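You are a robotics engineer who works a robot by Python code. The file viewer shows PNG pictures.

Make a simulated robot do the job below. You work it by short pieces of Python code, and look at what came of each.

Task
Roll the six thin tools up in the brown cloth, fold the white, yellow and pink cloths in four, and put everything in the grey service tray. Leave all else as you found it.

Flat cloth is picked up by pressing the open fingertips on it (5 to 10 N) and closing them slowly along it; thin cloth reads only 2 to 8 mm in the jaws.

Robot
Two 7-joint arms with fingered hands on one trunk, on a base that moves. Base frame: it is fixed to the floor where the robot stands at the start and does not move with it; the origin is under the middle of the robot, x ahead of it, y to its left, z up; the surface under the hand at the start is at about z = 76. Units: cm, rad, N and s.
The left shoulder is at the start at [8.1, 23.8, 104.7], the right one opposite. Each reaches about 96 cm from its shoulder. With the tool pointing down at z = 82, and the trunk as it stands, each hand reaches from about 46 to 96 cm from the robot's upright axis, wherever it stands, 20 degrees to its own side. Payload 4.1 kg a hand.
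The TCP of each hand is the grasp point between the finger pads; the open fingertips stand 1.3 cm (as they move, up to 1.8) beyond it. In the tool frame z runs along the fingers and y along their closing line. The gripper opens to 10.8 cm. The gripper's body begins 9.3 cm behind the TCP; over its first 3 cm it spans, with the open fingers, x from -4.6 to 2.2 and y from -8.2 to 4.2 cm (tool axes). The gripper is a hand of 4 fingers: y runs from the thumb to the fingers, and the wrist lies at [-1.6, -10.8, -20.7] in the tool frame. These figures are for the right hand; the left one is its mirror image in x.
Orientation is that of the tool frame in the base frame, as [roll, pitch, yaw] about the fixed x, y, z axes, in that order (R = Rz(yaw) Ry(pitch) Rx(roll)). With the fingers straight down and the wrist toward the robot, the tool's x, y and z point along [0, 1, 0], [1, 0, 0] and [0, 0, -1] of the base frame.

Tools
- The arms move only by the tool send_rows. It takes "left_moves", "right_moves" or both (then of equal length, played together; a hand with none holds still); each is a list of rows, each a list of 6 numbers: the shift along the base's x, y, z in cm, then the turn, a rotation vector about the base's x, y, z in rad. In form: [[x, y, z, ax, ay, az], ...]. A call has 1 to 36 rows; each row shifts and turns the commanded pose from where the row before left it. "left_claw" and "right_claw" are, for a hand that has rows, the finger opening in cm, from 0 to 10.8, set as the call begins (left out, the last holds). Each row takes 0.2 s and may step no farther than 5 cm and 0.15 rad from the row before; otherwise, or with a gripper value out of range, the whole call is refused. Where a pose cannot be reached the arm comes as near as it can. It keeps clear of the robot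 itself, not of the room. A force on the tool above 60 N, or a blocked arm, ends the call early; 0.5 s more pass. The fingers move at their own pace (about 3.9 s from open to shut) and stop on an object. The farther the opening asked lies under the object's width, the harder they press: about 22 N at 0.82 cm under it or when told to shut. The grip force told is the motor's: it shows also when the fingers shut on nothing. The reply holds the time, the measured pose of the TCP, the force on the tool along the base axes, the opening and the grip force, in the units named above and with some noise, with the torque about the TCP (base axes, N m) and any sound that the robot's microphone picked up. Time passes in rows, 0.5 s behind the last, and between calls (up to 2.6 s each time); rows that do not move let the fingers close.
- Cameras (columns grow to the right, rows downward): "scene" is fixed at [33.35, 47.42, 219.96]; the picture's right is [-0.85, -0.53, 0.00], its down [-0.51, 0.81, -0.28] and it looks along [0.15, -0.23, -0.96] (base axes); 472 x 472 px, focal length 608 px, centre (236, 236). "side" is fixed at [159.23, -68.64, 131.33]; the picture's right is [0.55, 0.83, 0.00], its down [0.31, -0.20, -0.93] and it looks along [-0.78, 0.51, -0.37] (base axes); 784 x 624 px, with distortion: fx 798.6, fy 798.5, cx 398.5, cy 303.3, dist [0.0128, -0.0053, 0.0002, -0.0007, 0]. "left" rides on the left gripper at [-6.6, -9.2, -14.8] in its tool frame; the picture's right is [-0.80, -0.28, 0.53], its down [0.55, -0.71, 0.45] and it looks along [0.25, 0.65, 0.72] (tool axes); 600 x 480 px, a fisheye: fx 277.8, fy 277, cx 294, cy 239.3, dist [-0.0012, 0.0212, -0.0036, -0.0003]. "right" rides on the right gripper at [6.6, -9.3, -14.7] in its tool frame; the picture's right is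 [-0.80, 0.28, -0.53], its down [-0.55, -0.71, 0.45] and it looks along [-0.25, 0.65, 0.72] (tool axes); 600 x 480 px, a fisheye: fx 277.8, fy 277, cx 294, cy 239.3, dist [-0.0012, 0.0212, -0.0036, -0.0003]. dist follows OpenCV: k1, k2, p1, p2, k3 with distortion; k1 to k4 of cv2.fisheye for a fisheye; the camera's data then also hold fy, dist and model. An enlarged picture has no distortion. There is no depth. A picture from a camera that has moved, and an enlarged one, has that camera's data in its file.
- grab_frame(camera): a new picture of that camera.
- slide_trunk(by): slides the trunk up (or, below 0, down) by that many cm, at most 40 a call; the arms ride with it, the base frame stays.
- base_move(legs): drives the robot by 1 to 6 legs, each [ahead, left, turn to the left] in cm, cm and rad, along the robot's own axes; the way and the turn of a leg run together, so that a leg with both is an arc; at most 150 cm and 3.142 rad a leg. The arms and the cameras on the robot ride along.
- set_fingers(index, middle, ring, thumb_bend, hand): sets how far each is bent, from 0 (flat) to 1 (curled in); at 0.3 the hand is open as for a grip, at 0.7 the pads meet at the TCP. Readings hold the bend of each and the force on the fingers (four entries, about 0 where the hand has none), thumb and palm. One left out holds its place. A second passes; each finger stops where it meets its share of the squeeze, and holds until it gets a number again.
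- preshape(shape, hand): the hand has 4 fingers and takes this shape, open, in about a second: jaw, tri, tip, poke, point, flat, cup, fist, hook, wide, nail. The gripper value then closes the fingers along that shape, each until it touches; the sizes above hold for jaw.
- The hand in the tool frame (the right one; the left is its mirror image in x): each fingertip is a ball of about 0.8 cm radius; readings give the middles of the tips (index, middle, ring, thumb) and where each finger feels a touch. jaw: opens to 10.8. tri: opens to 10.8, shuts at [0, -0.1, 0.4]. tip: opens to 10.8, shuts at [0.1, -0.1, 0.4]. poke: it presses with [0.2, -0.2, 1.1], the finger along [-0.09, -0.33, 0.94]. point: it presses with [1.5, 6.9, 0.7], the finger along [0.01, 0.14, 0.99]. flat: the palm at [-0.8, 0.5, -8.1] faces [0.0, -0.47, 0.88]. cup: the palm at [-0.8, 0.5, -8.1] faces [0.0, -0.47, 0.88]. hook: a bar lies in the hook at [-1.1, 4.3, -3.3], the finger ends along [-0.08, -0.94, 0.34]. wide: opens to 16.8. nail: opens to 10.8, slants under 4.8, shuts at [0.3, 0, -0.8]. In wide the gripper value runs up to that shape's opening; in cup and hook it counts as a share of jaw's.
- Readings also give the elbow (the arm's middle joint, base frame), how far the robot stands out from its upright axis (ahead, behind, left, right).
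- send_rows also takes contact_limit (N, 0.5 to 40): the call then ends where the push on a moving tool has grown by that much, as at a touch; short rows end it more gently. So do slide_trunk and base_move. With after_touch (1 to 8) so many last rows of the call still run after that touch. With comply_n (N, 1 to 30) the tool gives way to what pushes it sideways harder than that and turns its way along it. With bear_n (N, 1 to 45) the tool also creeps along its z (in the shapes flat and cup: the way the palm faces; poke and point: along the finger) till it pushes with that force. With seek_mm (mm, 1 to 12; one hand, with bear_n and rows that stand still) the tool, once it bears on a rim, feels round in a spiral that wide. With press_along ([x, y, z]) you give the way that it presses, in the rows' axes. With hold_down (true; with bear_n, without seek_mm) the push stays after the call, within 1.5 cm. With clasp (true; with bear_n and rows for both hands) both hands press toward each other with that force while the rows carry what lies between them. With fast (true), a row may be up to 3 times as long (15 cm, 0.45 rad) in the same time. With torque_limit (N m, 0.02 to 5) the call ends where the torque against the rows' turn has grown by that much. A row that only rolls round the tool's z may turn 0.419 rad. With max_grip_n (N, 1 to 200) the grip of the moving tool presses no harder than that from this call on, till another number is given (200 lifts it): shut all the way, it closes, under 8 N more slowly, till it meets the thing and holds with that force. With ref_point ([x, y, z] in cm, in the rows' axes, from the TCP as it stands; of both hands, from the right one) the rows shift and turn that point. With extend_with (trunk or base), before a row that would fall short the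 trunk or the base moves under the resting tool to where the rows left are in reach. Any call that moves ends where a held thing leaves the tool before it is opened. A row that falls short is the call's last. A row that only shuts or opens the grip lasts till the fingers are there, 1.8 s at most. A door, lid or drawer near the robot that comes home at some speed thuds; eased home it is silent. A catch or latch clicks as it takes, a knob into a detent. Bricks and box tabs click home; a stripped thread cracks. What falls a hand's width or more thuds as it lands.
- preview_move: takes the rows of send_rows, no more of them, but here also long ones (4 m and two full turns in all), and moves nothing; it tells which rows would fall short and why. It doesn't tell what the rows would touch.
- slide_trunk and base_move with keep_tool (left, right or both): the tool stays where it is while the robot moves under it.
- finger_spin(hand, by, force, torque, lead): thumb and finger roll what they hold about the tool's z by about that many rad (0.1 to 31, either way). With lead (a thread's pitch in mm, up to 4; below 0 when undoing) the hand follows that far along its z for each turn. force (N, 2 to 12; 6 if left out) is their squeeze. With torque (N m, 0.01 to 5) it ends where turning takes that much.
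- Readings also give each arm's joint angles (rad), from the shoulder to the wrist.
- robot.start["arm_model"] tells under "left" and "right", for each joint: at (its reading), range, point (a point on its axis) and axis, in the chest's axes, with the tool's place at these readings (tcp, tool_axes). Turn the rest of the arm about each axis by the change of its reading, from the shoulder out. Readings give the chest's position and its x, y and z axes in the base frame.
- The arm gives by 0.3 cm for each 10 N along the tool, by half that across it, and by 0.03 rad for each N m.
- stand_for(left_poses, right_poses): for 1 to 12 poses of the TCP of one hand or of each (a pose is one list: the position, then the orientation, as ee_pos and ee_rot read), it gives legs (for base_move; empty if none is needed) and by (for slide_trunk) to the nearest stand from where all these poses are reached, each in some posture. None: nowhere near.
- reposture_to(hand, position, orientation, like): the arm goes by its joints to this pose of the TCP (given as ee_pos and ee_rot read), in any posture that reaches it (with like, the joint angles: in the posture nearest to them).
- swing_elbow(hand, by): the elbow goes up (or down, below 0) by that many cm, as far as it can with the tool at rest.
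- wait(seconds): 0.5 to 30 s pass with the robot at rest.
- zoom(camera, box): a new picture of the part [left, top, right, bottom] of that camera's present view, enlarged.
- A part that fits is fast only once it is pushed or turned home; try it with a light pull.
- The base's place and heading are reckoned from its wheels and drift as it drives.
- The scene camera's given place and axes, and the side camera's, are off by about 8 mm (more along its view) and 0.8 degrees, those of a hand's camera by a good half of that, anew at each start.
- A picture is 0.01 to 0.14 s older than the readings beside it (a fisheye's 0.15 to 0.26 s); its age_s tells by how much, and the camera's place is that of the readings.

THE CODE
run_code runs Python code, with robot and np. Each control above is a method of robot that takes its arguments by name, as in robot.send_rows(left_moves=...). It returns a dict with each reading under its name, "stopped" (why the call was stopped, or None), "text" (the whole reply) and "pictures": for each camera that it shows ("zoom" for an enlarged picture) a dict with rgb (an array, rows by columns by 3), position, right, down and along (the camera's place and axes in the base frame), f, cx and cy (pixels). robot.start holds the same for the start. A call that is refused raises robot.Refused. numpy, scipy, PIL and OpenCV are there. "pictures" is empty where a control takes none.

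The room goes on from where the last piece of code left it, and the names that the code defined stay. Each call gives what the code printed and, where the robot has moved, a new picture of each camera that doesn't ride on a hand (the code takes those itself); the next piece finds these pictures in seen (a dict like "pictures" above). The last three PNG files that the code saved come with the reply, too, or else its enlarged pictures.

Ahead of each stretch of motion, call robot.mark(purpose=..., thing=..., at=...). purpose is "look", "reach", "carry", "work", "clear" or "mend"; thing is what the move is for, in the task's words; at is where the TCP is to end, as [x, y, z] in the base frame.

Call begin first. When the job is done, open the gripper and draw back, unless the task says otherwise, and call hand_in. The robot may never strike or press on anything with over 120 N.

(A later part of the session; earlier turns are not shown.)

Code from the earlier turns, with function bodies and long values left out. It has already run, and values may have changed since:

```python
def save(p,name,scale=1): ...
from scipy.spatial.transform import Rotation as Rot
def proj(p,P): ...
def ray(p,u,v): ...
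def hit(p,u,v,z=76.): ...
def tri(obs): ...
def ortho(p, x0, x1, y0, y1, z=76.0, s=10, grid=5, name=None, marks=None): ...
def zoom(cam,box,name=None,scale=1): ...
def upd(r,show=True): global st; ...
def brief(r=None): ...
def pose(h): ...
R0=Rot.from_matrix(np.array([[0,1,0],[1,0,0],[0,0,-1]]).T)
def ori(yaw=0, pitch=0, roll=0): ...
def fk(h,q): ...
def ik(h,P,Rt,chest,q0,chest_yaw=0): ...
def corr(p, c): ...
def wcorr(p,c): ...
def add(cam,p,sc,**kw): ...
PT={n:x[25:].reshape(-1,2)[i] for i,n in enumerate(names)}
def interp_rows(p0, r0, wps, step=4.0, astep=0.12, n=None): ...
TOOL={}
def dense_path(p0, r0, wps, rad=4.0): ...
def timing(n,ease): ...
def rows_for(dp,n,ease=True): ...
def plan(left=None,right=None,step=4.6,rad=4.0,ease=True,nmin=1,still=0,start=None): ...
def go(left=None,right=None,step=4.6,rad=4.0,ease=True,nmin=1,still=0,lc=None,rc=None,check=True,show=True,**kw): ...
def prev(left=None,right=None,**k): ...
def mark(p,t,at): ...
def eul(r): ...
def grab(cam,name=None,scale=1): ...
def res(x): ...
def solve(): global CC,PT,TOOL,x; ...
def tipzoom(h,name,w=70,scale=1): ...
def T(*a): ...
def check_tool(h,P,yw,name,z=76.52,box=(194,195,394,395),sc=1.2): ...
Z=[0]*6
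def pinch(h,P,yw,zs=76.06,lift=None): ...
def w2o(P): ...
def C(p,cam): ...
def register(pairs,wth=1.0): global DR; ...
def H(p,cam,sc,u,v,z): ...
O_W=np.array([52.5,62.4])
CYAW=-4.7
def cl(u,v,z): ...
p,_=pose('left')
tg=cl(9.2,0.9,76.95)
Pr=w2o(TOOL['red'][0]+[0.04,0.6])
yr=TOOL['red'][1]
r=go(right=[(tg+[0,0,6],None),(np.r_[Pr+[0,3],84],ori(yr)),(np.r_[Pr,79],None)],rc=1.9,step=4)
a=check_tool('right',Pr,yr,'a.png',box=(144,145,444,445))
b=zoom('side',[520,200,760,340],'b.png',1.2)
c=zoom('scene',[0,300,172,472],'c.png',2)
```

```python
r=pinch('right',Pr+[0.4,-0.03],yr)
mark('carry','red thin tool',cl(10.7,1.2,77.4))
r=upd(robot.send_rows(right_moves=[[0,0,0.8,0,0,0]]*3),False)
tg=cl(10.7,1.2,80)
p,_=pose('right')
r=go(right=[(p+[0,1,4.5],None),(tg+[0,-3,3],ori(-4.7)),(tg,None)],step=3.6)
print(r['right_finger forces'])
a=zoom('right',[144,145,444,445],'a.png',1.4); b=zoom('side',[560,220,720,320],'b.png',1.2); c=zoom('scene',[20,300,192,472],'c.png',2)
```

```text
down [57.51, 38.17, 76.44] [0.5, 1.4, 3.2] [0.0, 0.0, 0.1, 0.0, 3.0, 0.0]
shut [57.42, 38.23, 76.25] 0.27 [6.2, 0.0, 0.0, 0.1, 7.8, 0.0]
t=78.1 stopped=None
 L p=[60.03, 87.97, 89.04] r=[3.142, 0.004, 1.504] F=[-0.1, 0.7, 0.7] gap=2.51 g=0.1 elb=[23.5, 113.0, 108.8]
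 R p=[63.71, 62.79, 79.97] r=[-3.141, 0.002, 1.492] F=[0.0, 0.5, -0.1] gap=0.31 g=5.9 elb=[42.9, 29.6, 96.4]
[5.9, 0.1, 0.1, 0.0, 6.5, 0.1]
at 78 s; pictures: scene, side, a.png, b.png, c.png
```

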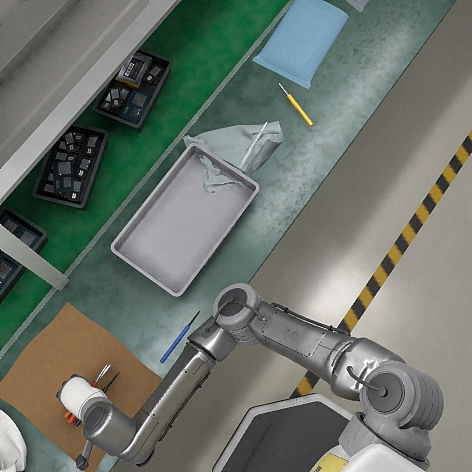

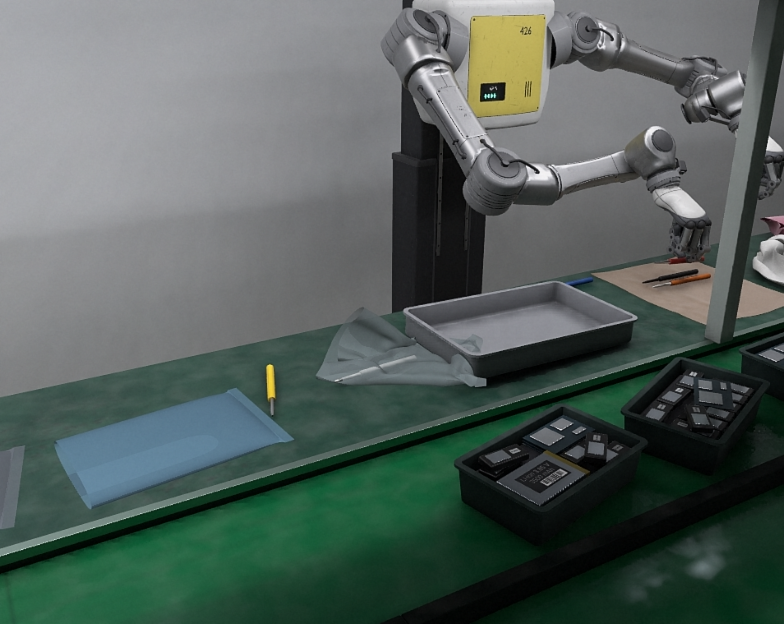

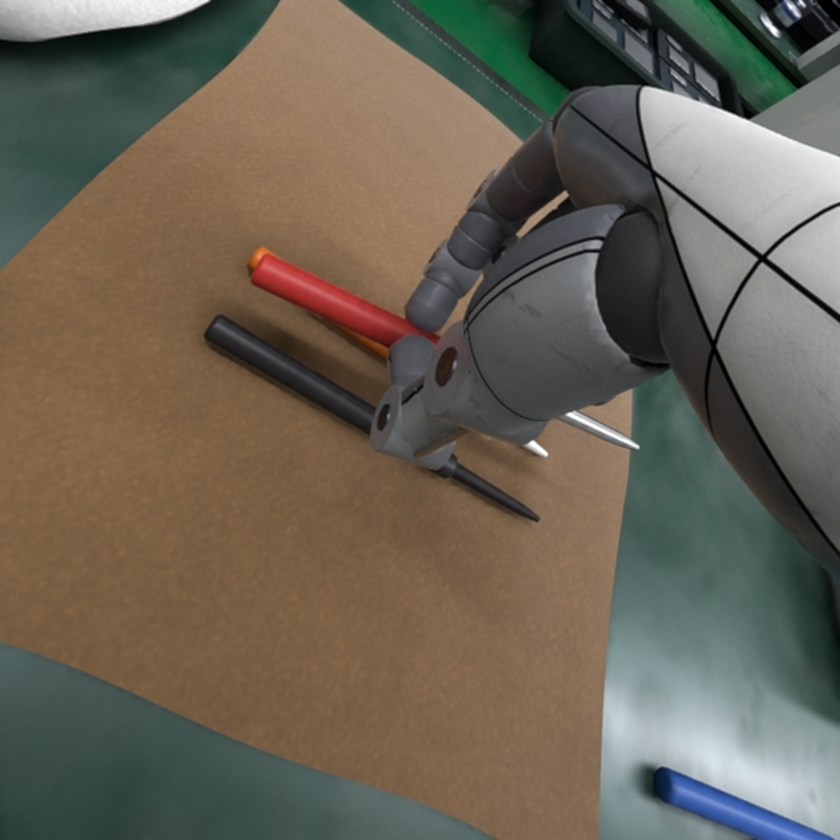

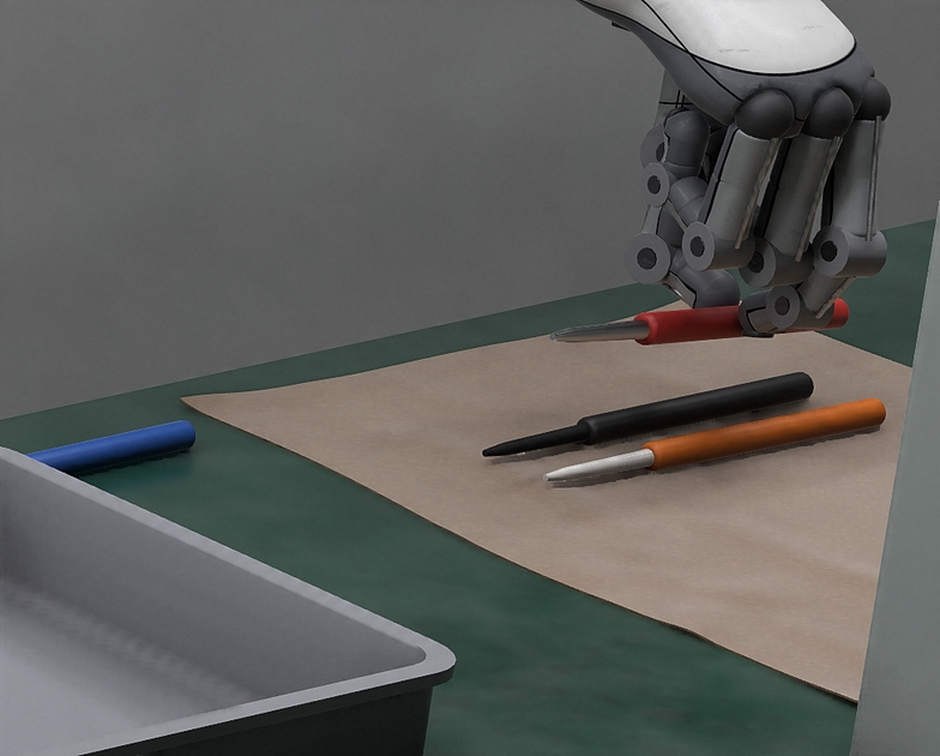

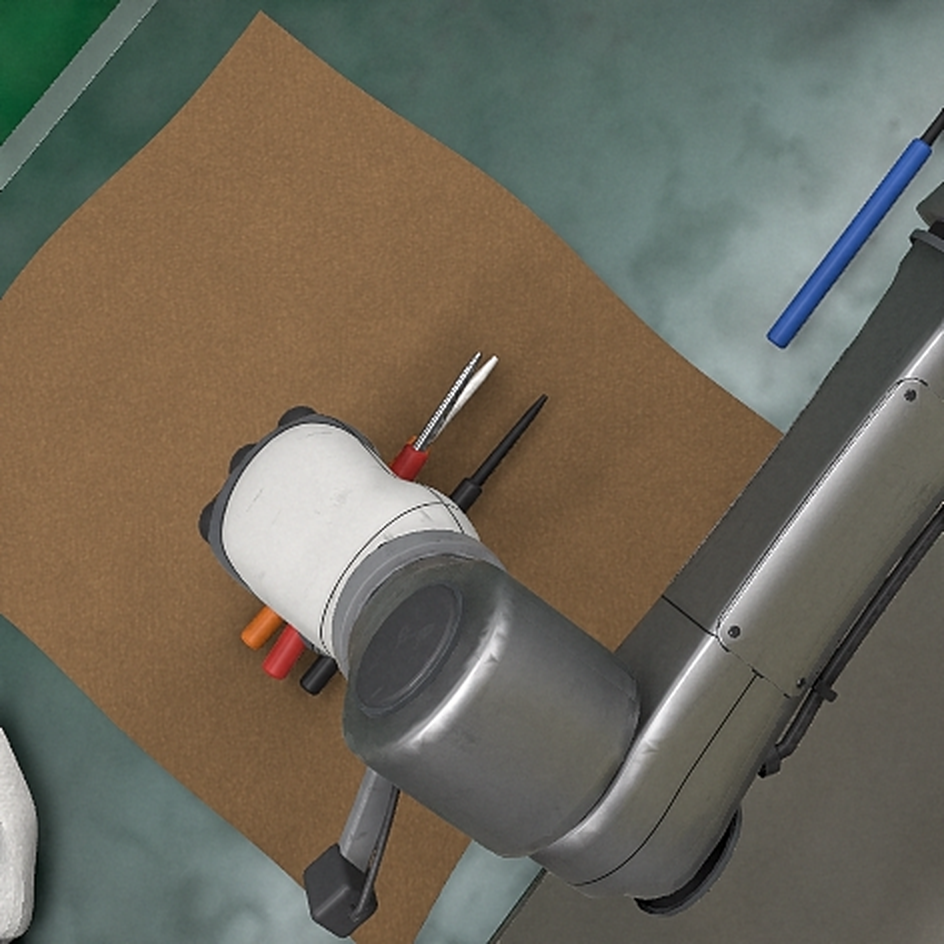

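```python
def align(h,e,t,te,tt):
    p,r=pose(h); d=(t-e)/np.linalg.norm(t-e); D=(tt-te)/np.linalg.norm(tt-te)
    ax=np.cross(d,D); dr=Rot.from_rotvec(ax/np.linalg.norm(ax)*np.arcsin(np.linalg.norm(ax)))
    return (te+tt)/2+dr.apply(p-(e+t)/2), dr*r
re_,e1=T(('scene',c,2,275,672),('side',b,1.2,843,313),('right',a,1.4,259,272)); rt_,e2=T(('scene',c,2,478,354),('side',b,1.2,552,337),('right',a,1.4,638,446))
ke_,_=T(('scene',c,2,311,688),('side',b,1.2,808,385),('right',a,1.4,213,330)); kt_,_=T(('scene',c,2,545,396),('side',b,1.2,484,454),('right',a,1.4,538,519))
oe_,_=T(('scene',c,2,251,640),('side',b,1.2,880,411)); ot_,_=T(('scene',c,2,496,358),('side',b,1.2,546,479),('right',a,1.4,546,453))
print(re_,rt_,e1,e2,ke_,kt_,oe_,ot_)
te=(ke_+oe_)/2; tt=(kt_+ot_)/2; te[2]=tt[2]=76.65+0.85
tg,rg=align('right',re_,rt_,te,tt); print(tg,(rg*R0.inv()).as_euler('xyz',degrees=True))
r=go(right=[(tg,rg)],step=1.2)
mark('clear','red thin tool',tg+[0,0,5])
r=upd(robot.send_rows(right_moves=[Z]*3,right_claw=2.0),False)
Pb=w2o(TOOL['blue'][0]+[0.03,0.5]); yb=TOOL['blue'][1]
mark('reach','blue thin tool',np.r_[Pb,76.2])
r=go(right=[(tg+[0,0,5],None),(np.r_[Pb+[0,3],83],ori(yb)),(np.r_[Pb,78.5],None)],rc=2.4,step=4)
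a=check_tool('right',Pb,yb,'a.png',box=(144,145,444,445)); b=zoom('side',[560,220,720,320],'b.png',1.2); c=zoom('scene',[20,300,192,472],'c.png',2)
```

```text
[63.73 68.41 79.51] [63.72 53.62 81.34] [0.1  0.09 0.01] [0.15 0.18 0.02] [62.7  68.55 76.54] [61.47 53.76 76.49] [65.88 68.34 76.59] [64.17 53.63 76.49]
[63.72052839 62.87993496 77.26631048] [  6.94461729   0.23517388 -10.1292992 ]
t=79.1 stopped=None
 L p=[60.02, 87.99, 89.04] r=[3.14, 0.004, 1.504] F=[0.1, -0.6, -0.2] gap=2.51 g=0.0 elb=[23.5, 113.0, 108.8]
 R p=[63.72, 62.96, 77.27] r=[-3.14, -0.12, 1.396] F=[0.7, 0.2, 0.0] gap=0.39 g=6.1 elb=[41.1, 28.7, 94.3]
t=83.0 stopped=None
 L p=[60.02, 87.95, 89.05] r=[3.142, 0.004, 1.504] F=[0.2, -1.0, -0.8] gap=2.51 g=0.0 elb=[23.5, 113.0, 108.8]
 R p=[54.44, 40.92, 78.55] r=[3.14, -0.002, 1.512] F=[-0.5, 1.5, 0.9] gap=2.41 g=0.0 elb=[32.4, 8.0, 95.7]
at 83 s; pictures: scene, side, a.png, b.png, c.png
```

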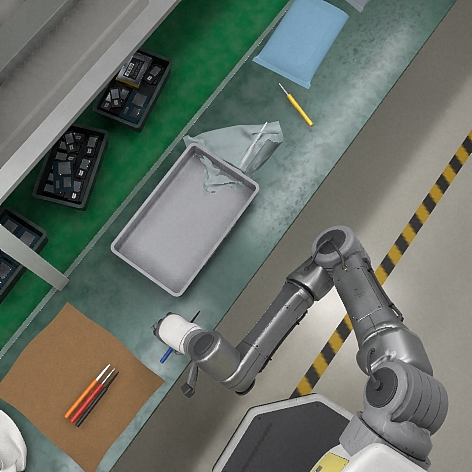

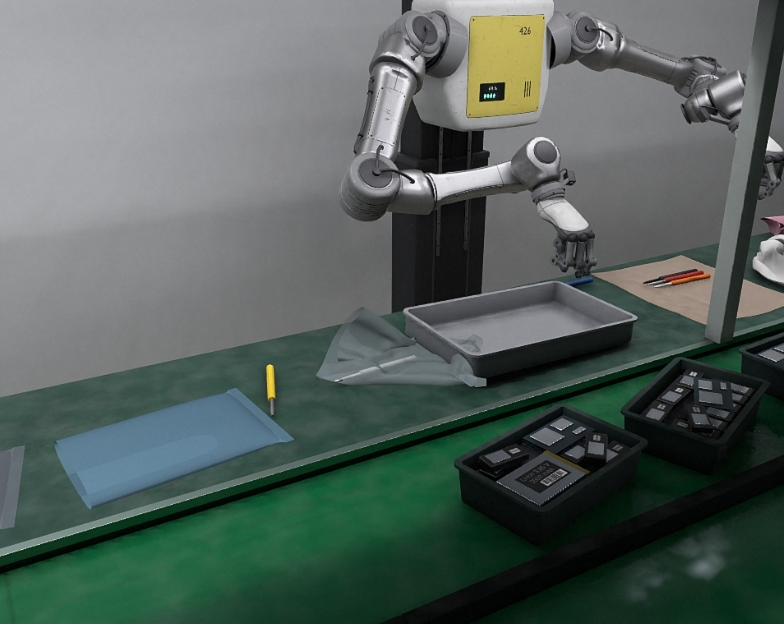

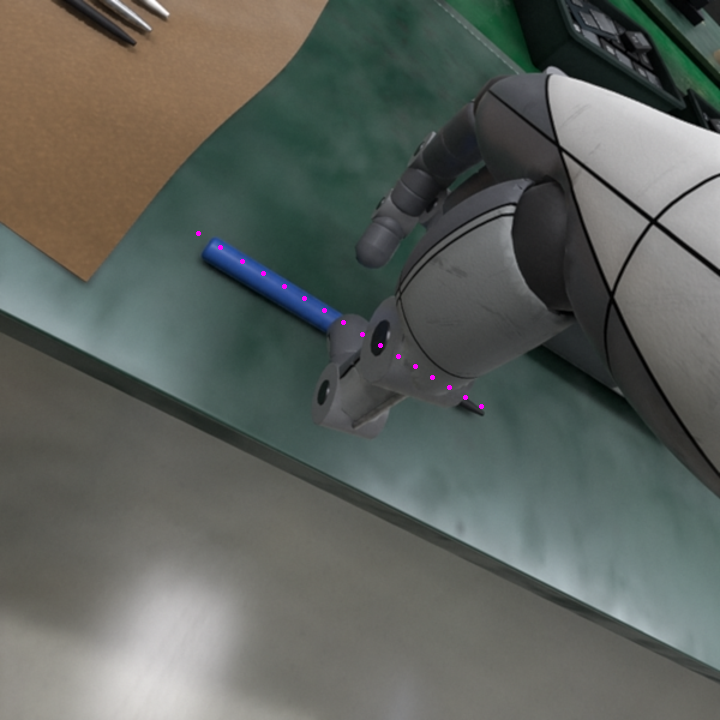

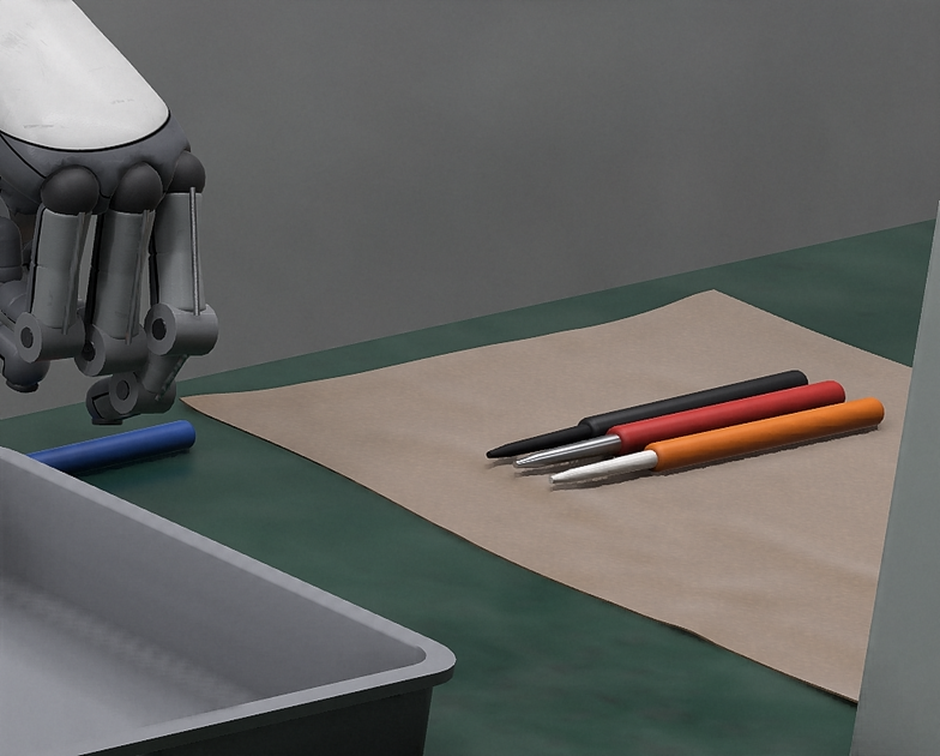

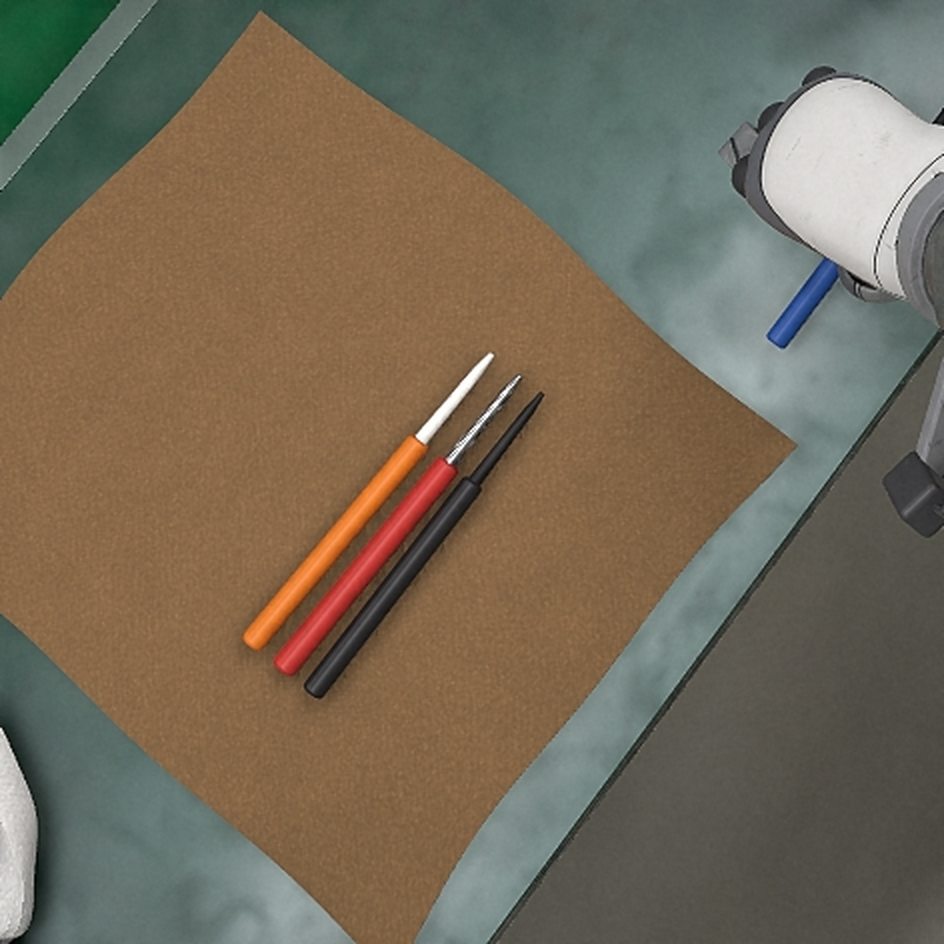

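```python
r=pinch('right',Pb+[-0.1,0],yb)
tg=cl(7.8,1.4,79.3)
mark('carry','blue thin tool',tg)
r=upd(robot.send_rows(right_moves=[[0,0,0.8,0,0,0]]*3),False)
p,_=pose('right')
r=go(right=[(p+[0.5,3,3],None),(tg+[0,-3,2],ori(-9,0,5)),(tg,None)],step=3.6)
print(r['right_finger forces'])
a=zoom('right',[144,145,444,445],'a.png',1.4); b=zoom('side',[560,220,720,320],'b.png',1.2); c=zoom('scene',[20,300,192,472],'c.png',2)
```

```text
down [54.31, 40.99, 76.09] [0.0, 0.9, 1.7] [0.9, 0.0, 0.0, 0.1, 0.0, 0.1]
shut [54.3, 40.98, 76.04] 0.57 [3.8, 0.0, 0.0, 0.0, 4.3, 0.0]
t=91.3 stopped=None
 L p=[60.02, 87.98, 89.05] r=[3.14, 0.004, 1.504] F=[0.8, 0.2, 0.3] gap=2.51 g=0.0 elb=[23.6, 113.0, 108.8]
 R p=[60.86, 63.25, 79.31] r=[-3.138, -0.082, 1.412] F=[-0.4, -0.3, -0.3] gap=0.41 g=6.2 elb=[41.0, 29.2, 94.1]
[4.5, 0.1, 0.0, 0.1, 4.5, 0.1]
at 91 s; pictures: scene, side, a.png, b.png, c.png
```

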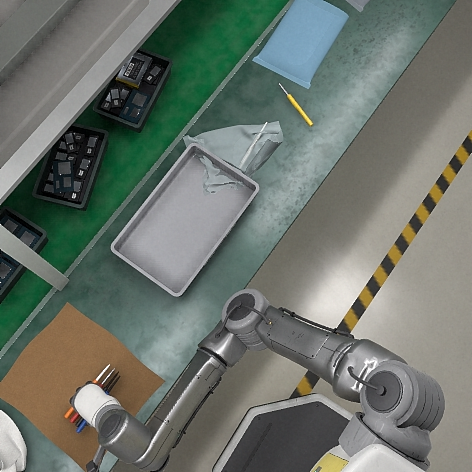

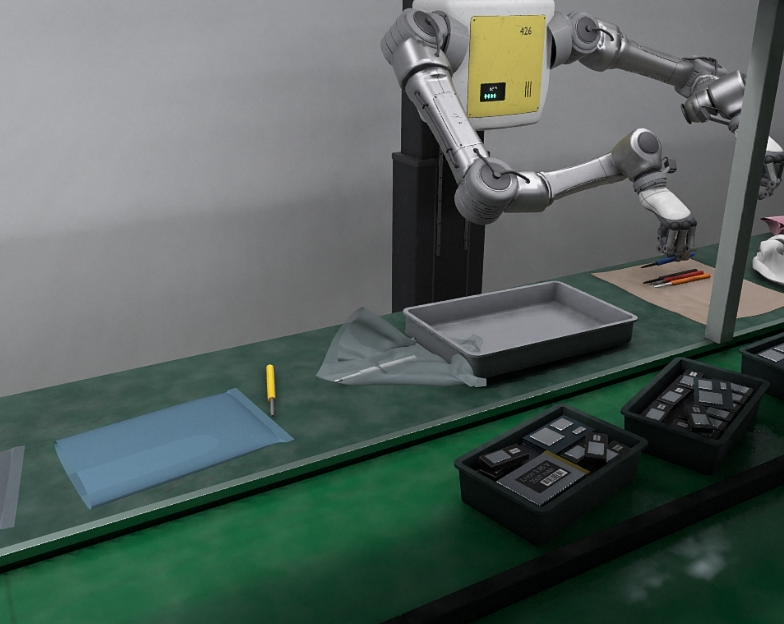

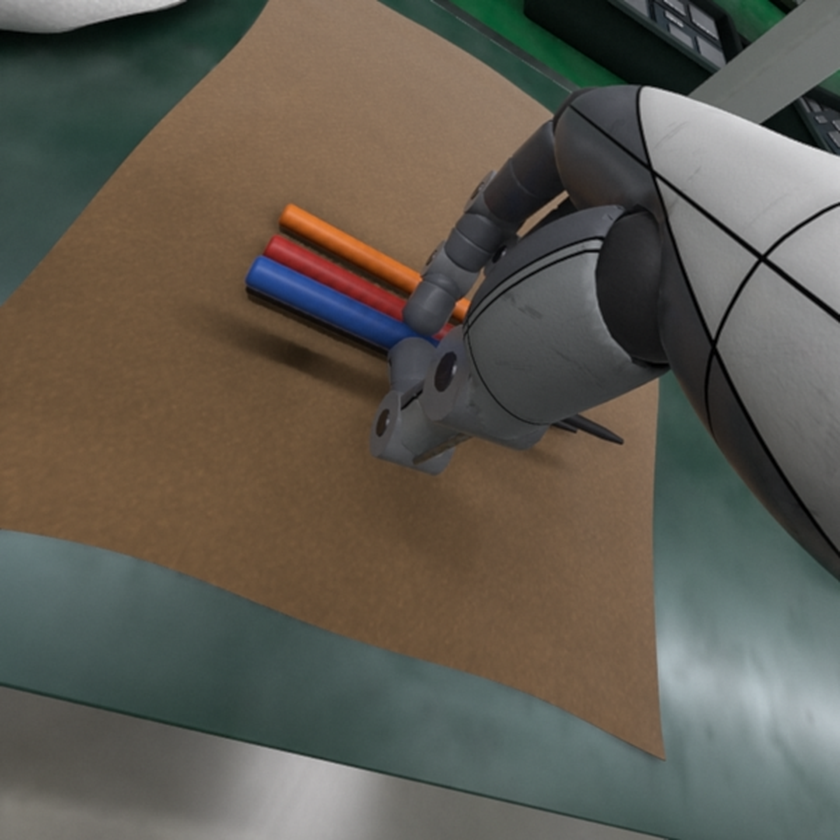

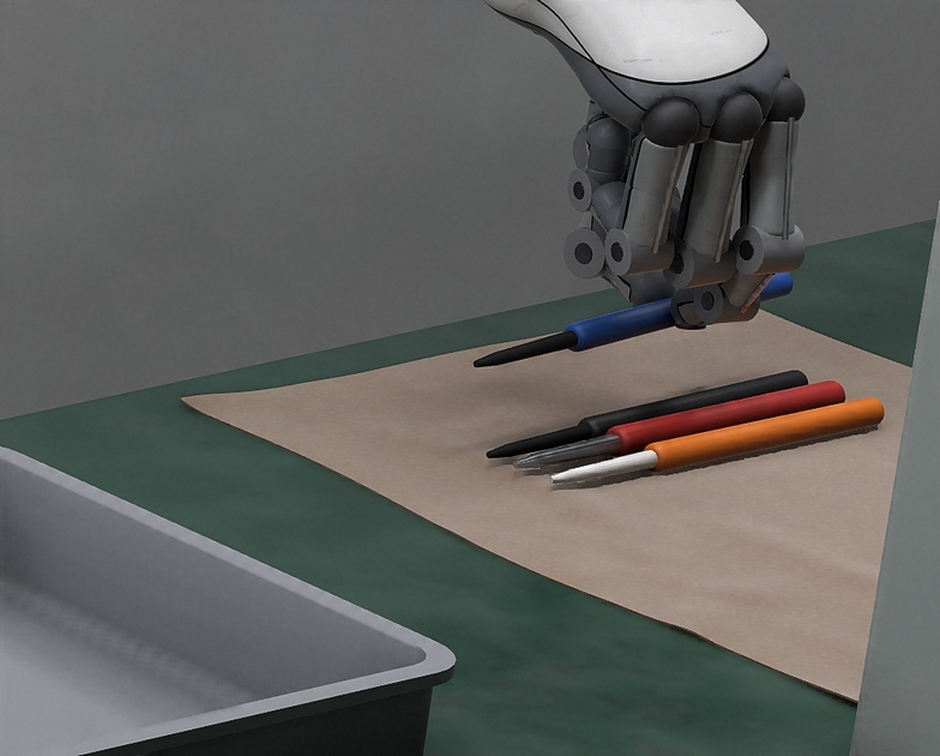

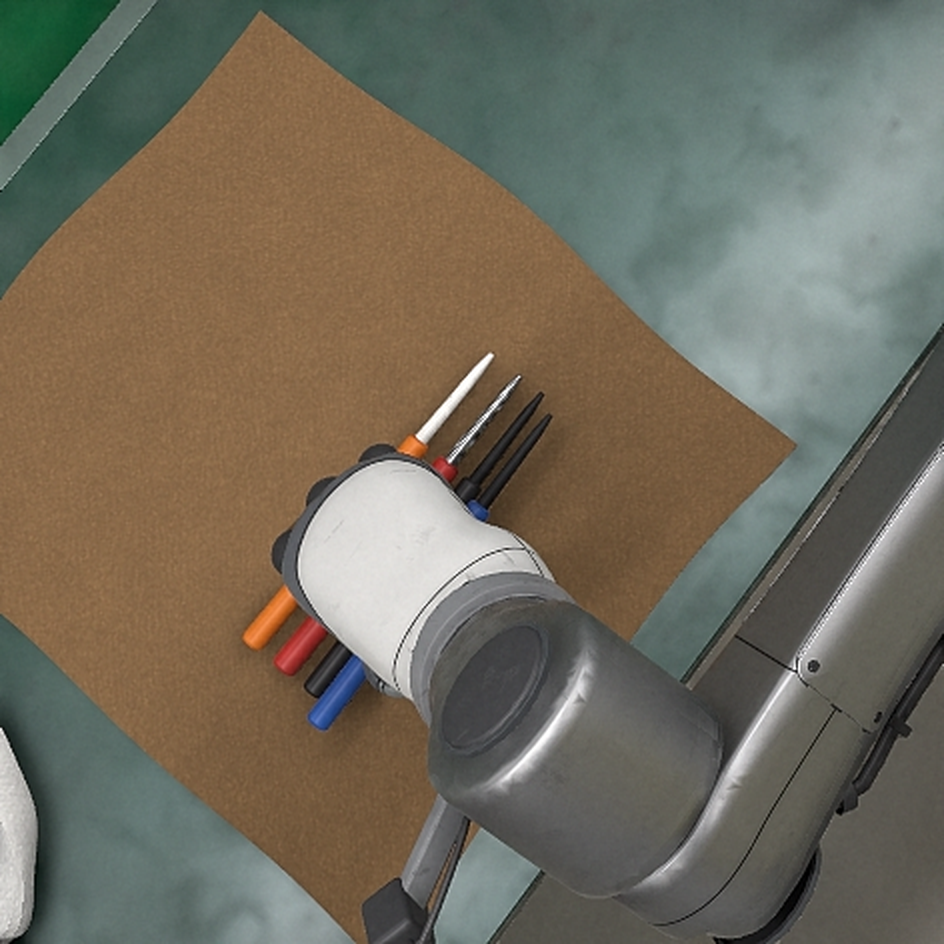

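```python
be_,e1=T(('scene',c,2,319,723),('side',b,1.2,787,283),('right',a,1.4,255,273)); bt_,e2=T(('scene',c,2,549,416),('side',b,1.2,475,363),('right',a,1.4,623,441))
ke_,_=T(('scene',c,2,315,691),('side',b,1.2,802,382)); kt_,_=T(('scene',c,2,541,394),('side',b,1.2,488,455))
print(be_,bt_,e1,e2,ke_,kt_)
te=ke_+[-1.3,0.1,0]; tt=kt_+[-1.3,0.1,0]; te[2]=tt[2]=76.65+0.85
tg,rg=align('right',be_,bt_,te,tt); print(tg,(rg*R0.inv()).as_euler('xyz',degrees=True))
r=go(right=[(tg,rg)],step=1.2)
mark('clear','blue thin tool',[62,36,88])
r=upd(robot.send_rows(right_moves=[Z]*3,right_claw=2.0),False)
r=go(right=[(tg+[0,0,7],None),([64,36,88],ori(8))],left=[([60,72,90],ori(-25))],rc=1.4,step=4.4)
cz=zoom('scene',[20,300,192,472],'c.png',2)
mark('reach','silver thin tool',[66,-18,77])
r=upd(robot.base_move(legs=[[-1.0,-54,0]])); print(r['robot x, y, heading'])
Lc=grab('left','a.png',1.6); Rc=grab('right','b.png',1.6)
```

```text
[60.99 68.97 79.74] [60.31 54.17 79.32] [0.07 0.04 0.03] [0.09 0.17 0.1 ] [62.48 68.53 76.59] [61.59 53.75 76.52]
[60.96841535 62.90994543 77.23223233] [ 3.08345597  0.03413985 -9.90003961]
t=92.2 stopped=None
 L p=[60.03, 87.99, 89.04] r=[3.142, 0.004, 1.504] F=[1.0, 0.1, 0.4] gap=2.51 g=0.1 elb=[23.6, 113.0, 108.8]
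 R p=[61.0, 62.93, 77.24] r=[3.142, -0.054, 1.402] F=[-0.3, 0.5, 0.1] gap=0.41 g=6.2 elb=[40.6, 29.5, 93.6]
t=97.1 stopped=None
 L p=[60.02, 72.01, 89.99] r=[-3.136, -0.005, 1.129] F=[-0.3, 0.2, -0.1] gap=2.51 g=0.0 elb=[32.99, 106.5, 104.6]
 R p=[64.04, 35.98, 87.89] r=[3.14, -0.007, 1.712] F=[0.2, 0.8, 0.6] gap=1.57 g=0.1 elb=[35.1, 4.3, 103.0]
t=100.4 stopped=None
 L p=[58.97, 19.2, 89.98] r=[-3.136, -0.003, 1.147] F=[-0.4, -0.8, 0.6] gap=2.51 g=0.0 elb=[31.4, 53.2, 104.6]
 R p=[63.53, -16.73, 87.96] r=[3.14, -0.003, 1.728] F=[-1.0, 0.0, 0.3] gap=1.57 g=0.2 elb=[35.2, -49.0, 103.0]
[3.11, 0.24, 0.02]
at 100 s; pictures: scene, side, c.png, a.png, b.png
```

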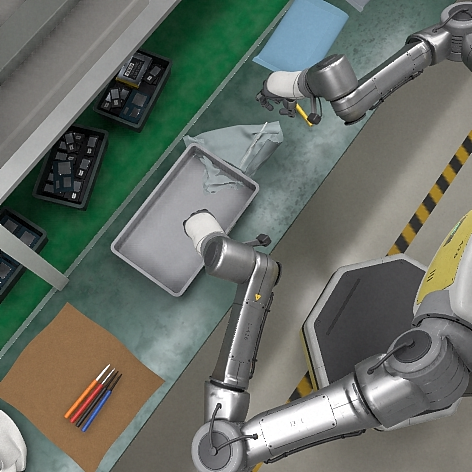

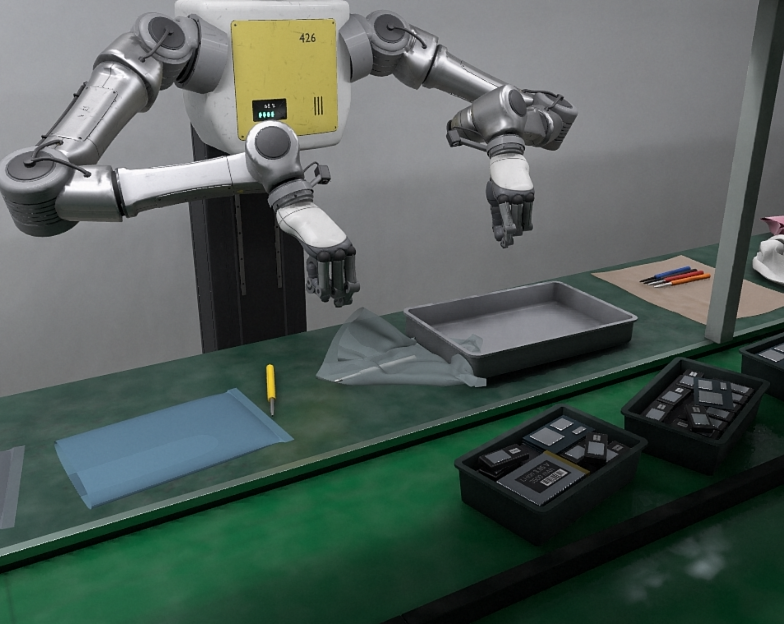

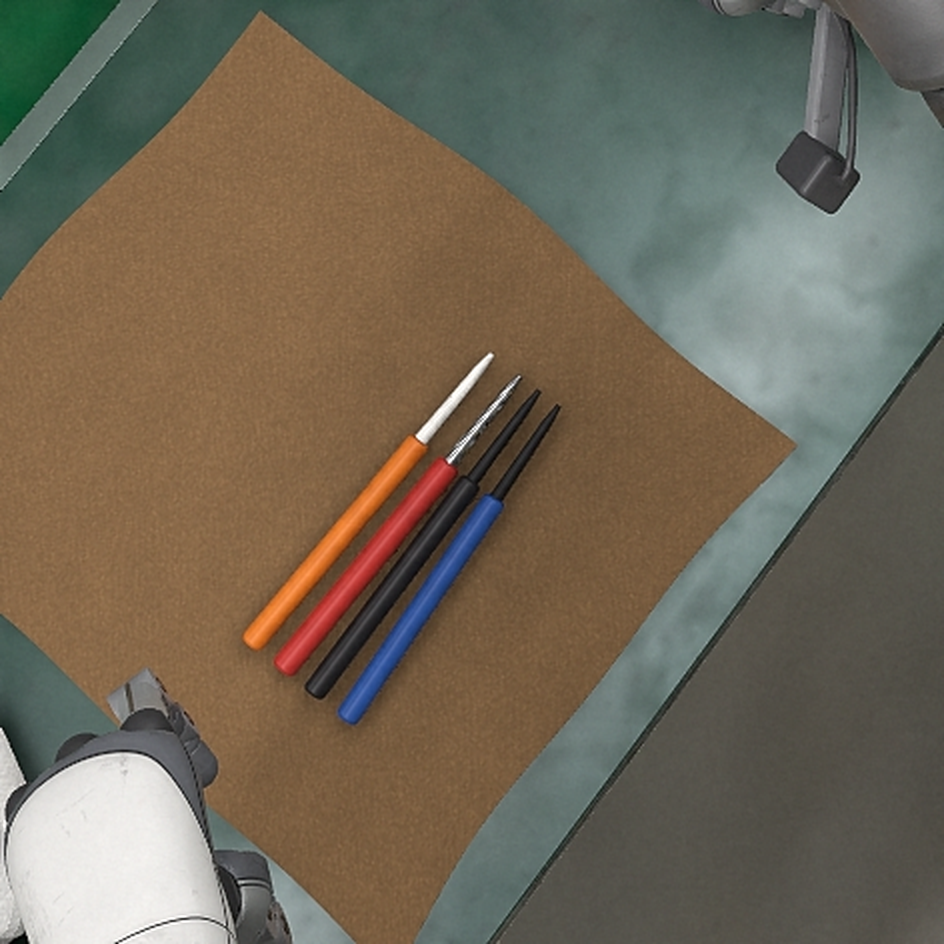

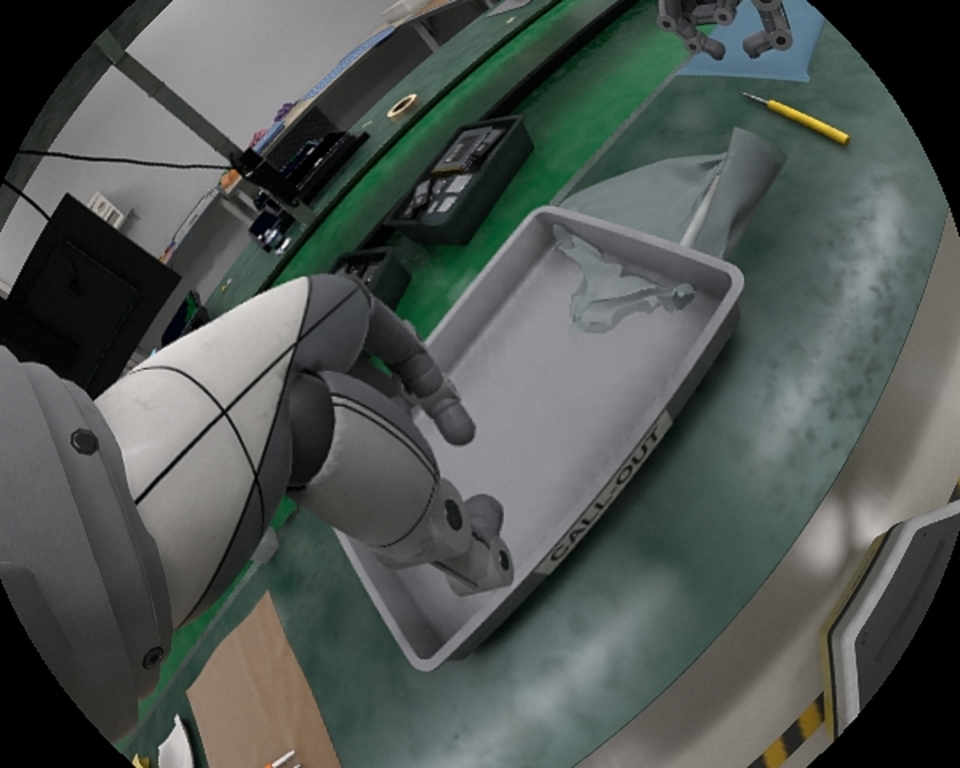

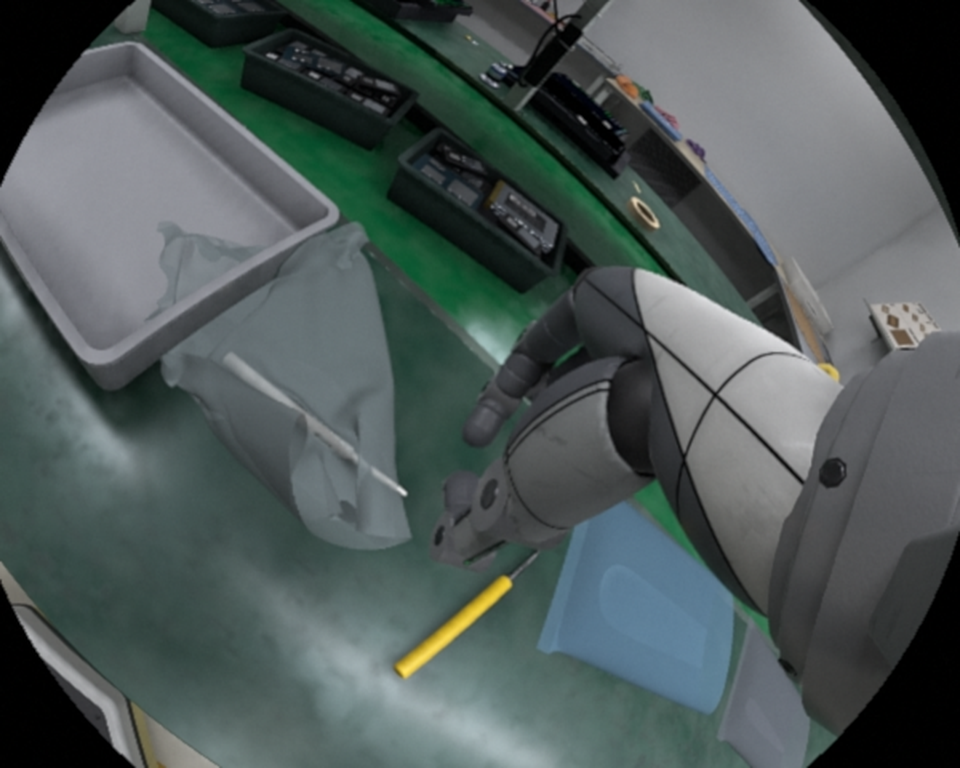

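```python
pairs=[]
for p,cam,d in[(Lc,'left',dict(ye=(848,140),yf=(769,103),yt=(742,93),c_fr=(268,591))),(Rc,'right',dict(ye=(400,673),yf=(508,580)))]:
    for n,(u,v) in d.items(): pairs.append((PT[n],H(p,cam,1.6,u,v,76.2 if n[0]=='c' else 76.53)[:2]))
register(pairs)
a=zoom('right',[110,200,310,400],'a.png',1.6); b=zoom('side',[310,295,440,400],'b.png',1.3); c=zoom('scene',[195,105,295,205],'c.png',2)
```

```text
drift [-0.25  0.63] 0.49 res [0.18 0.29 0.19 0.13 0.1  0.18]
at 100 s; pictures: a.png, b.png, c.png
```

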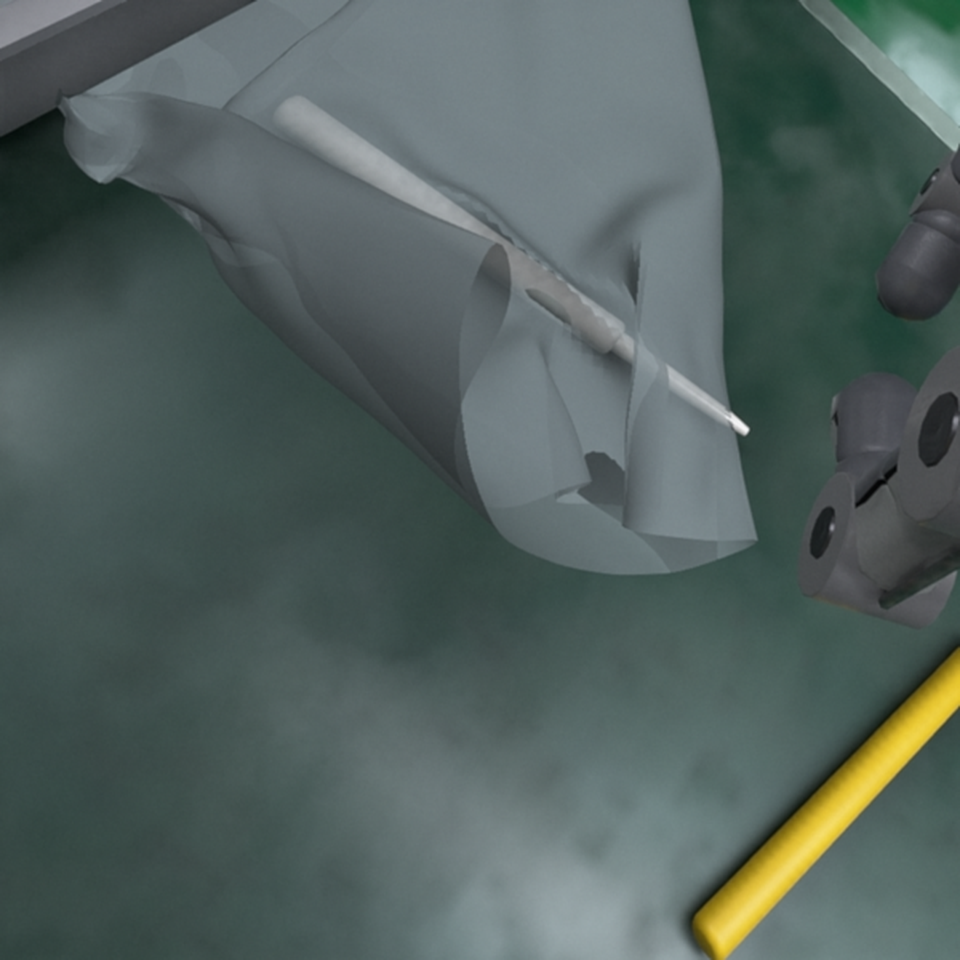

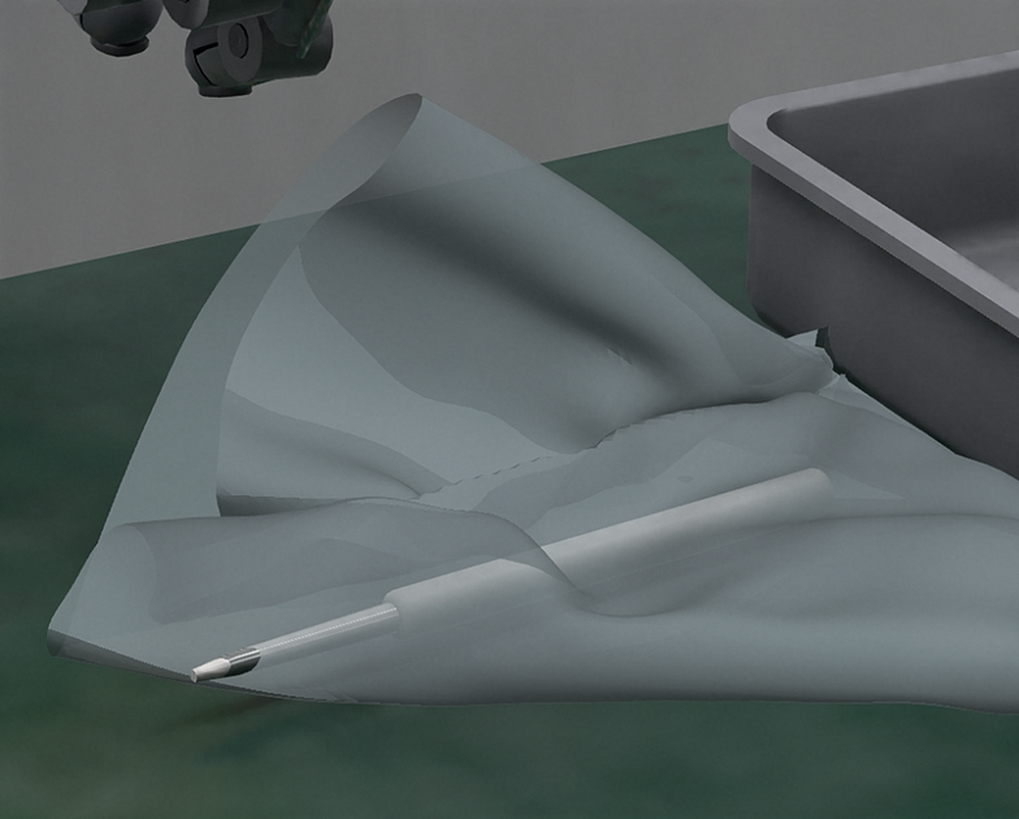

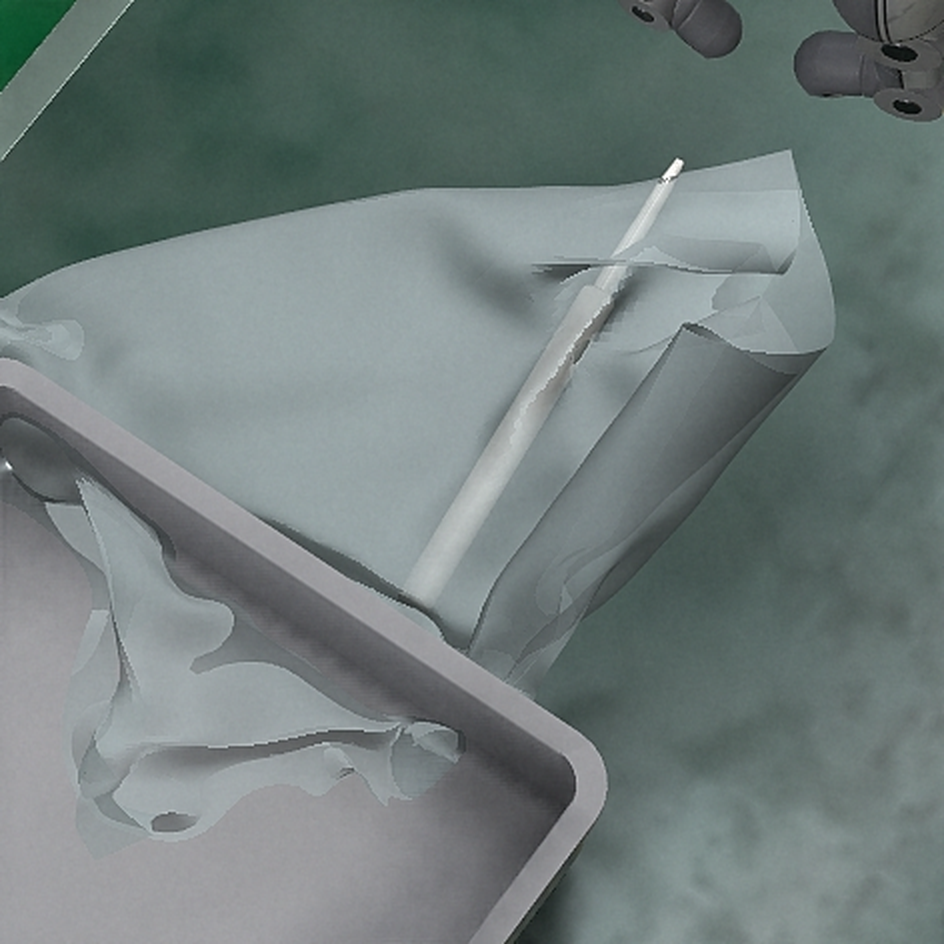

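```python
stp,e1=T(('right',a,1.6,747,432),('side',b,1.3,193,677),('scene',c,2,681,160)); sfr,e2=T(('right',a,1.6,616,340),('side',b,1.3,392,610),('scene',c,2,603,289)); sen,e3=T(('right',a,1.6,284,111),('side',b,1.3,824,484))
print(stp,e1,sfr,e2,sen,e3, w2o([66.1,-18.64]))
d=(stp-sen)/np.linalg.norm(stp-sen); d[2]=0
rr=ori(8)
off=rr.apply([0.3,0,0])
p1=stp+1.3*d-off; p1[2]=76.55
p2=stp-0.9*d-off; p2[2]=76.55
r=go(right=[(p1+[0,-0.5,4],rr),(p1,None)],step=2.5,rad=2,show=False)
r=go(right=[(p2,None)],step=0.6)
print(r['right_finger forces'],r['right_fingertips'])
a=zoom('right',[194,195,394,395],'a.png',1.5); b=zoom('side',[310,320,410,400],'b.png',1.3)
```

```text
[ 66.34 -17.85  76.88] [0.13 0.08 0.06] [ 65.99 -13.33  76.95] [0.16 0.08 0.09] [65.26 -2.87 76.67] [0.06 0.06] [ 66.43497821 -17.95376382]
t=103.7 stopped=None
 L p=[58.99, 19.07, 90.0] r=[-3.136, -0.005, 1.147] F=[-0.1, 1.1, 0.5] gap=2.51 g=0.1 elb=[31.4, 53.2, 104.6]
 R p=[66.34, -17.23, 76.56] r=[-3.142, 0.004, 1.712] F=[0.5, -0.7, -0.9] gap=1.32 g=0.0 elb=[33.5, -46.3, 97.6]
[0.0, 0.0, 0.0, 0.0, 0.3, 0.0] [[0.28, 1.55, -0.8], [-0.88, -0.4, -5.08], [-2.73, -0.79, -5.87], [0.06, -1.51, -0.83]]
at 104 s; pictures: scene, side, a.png, b.png
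```

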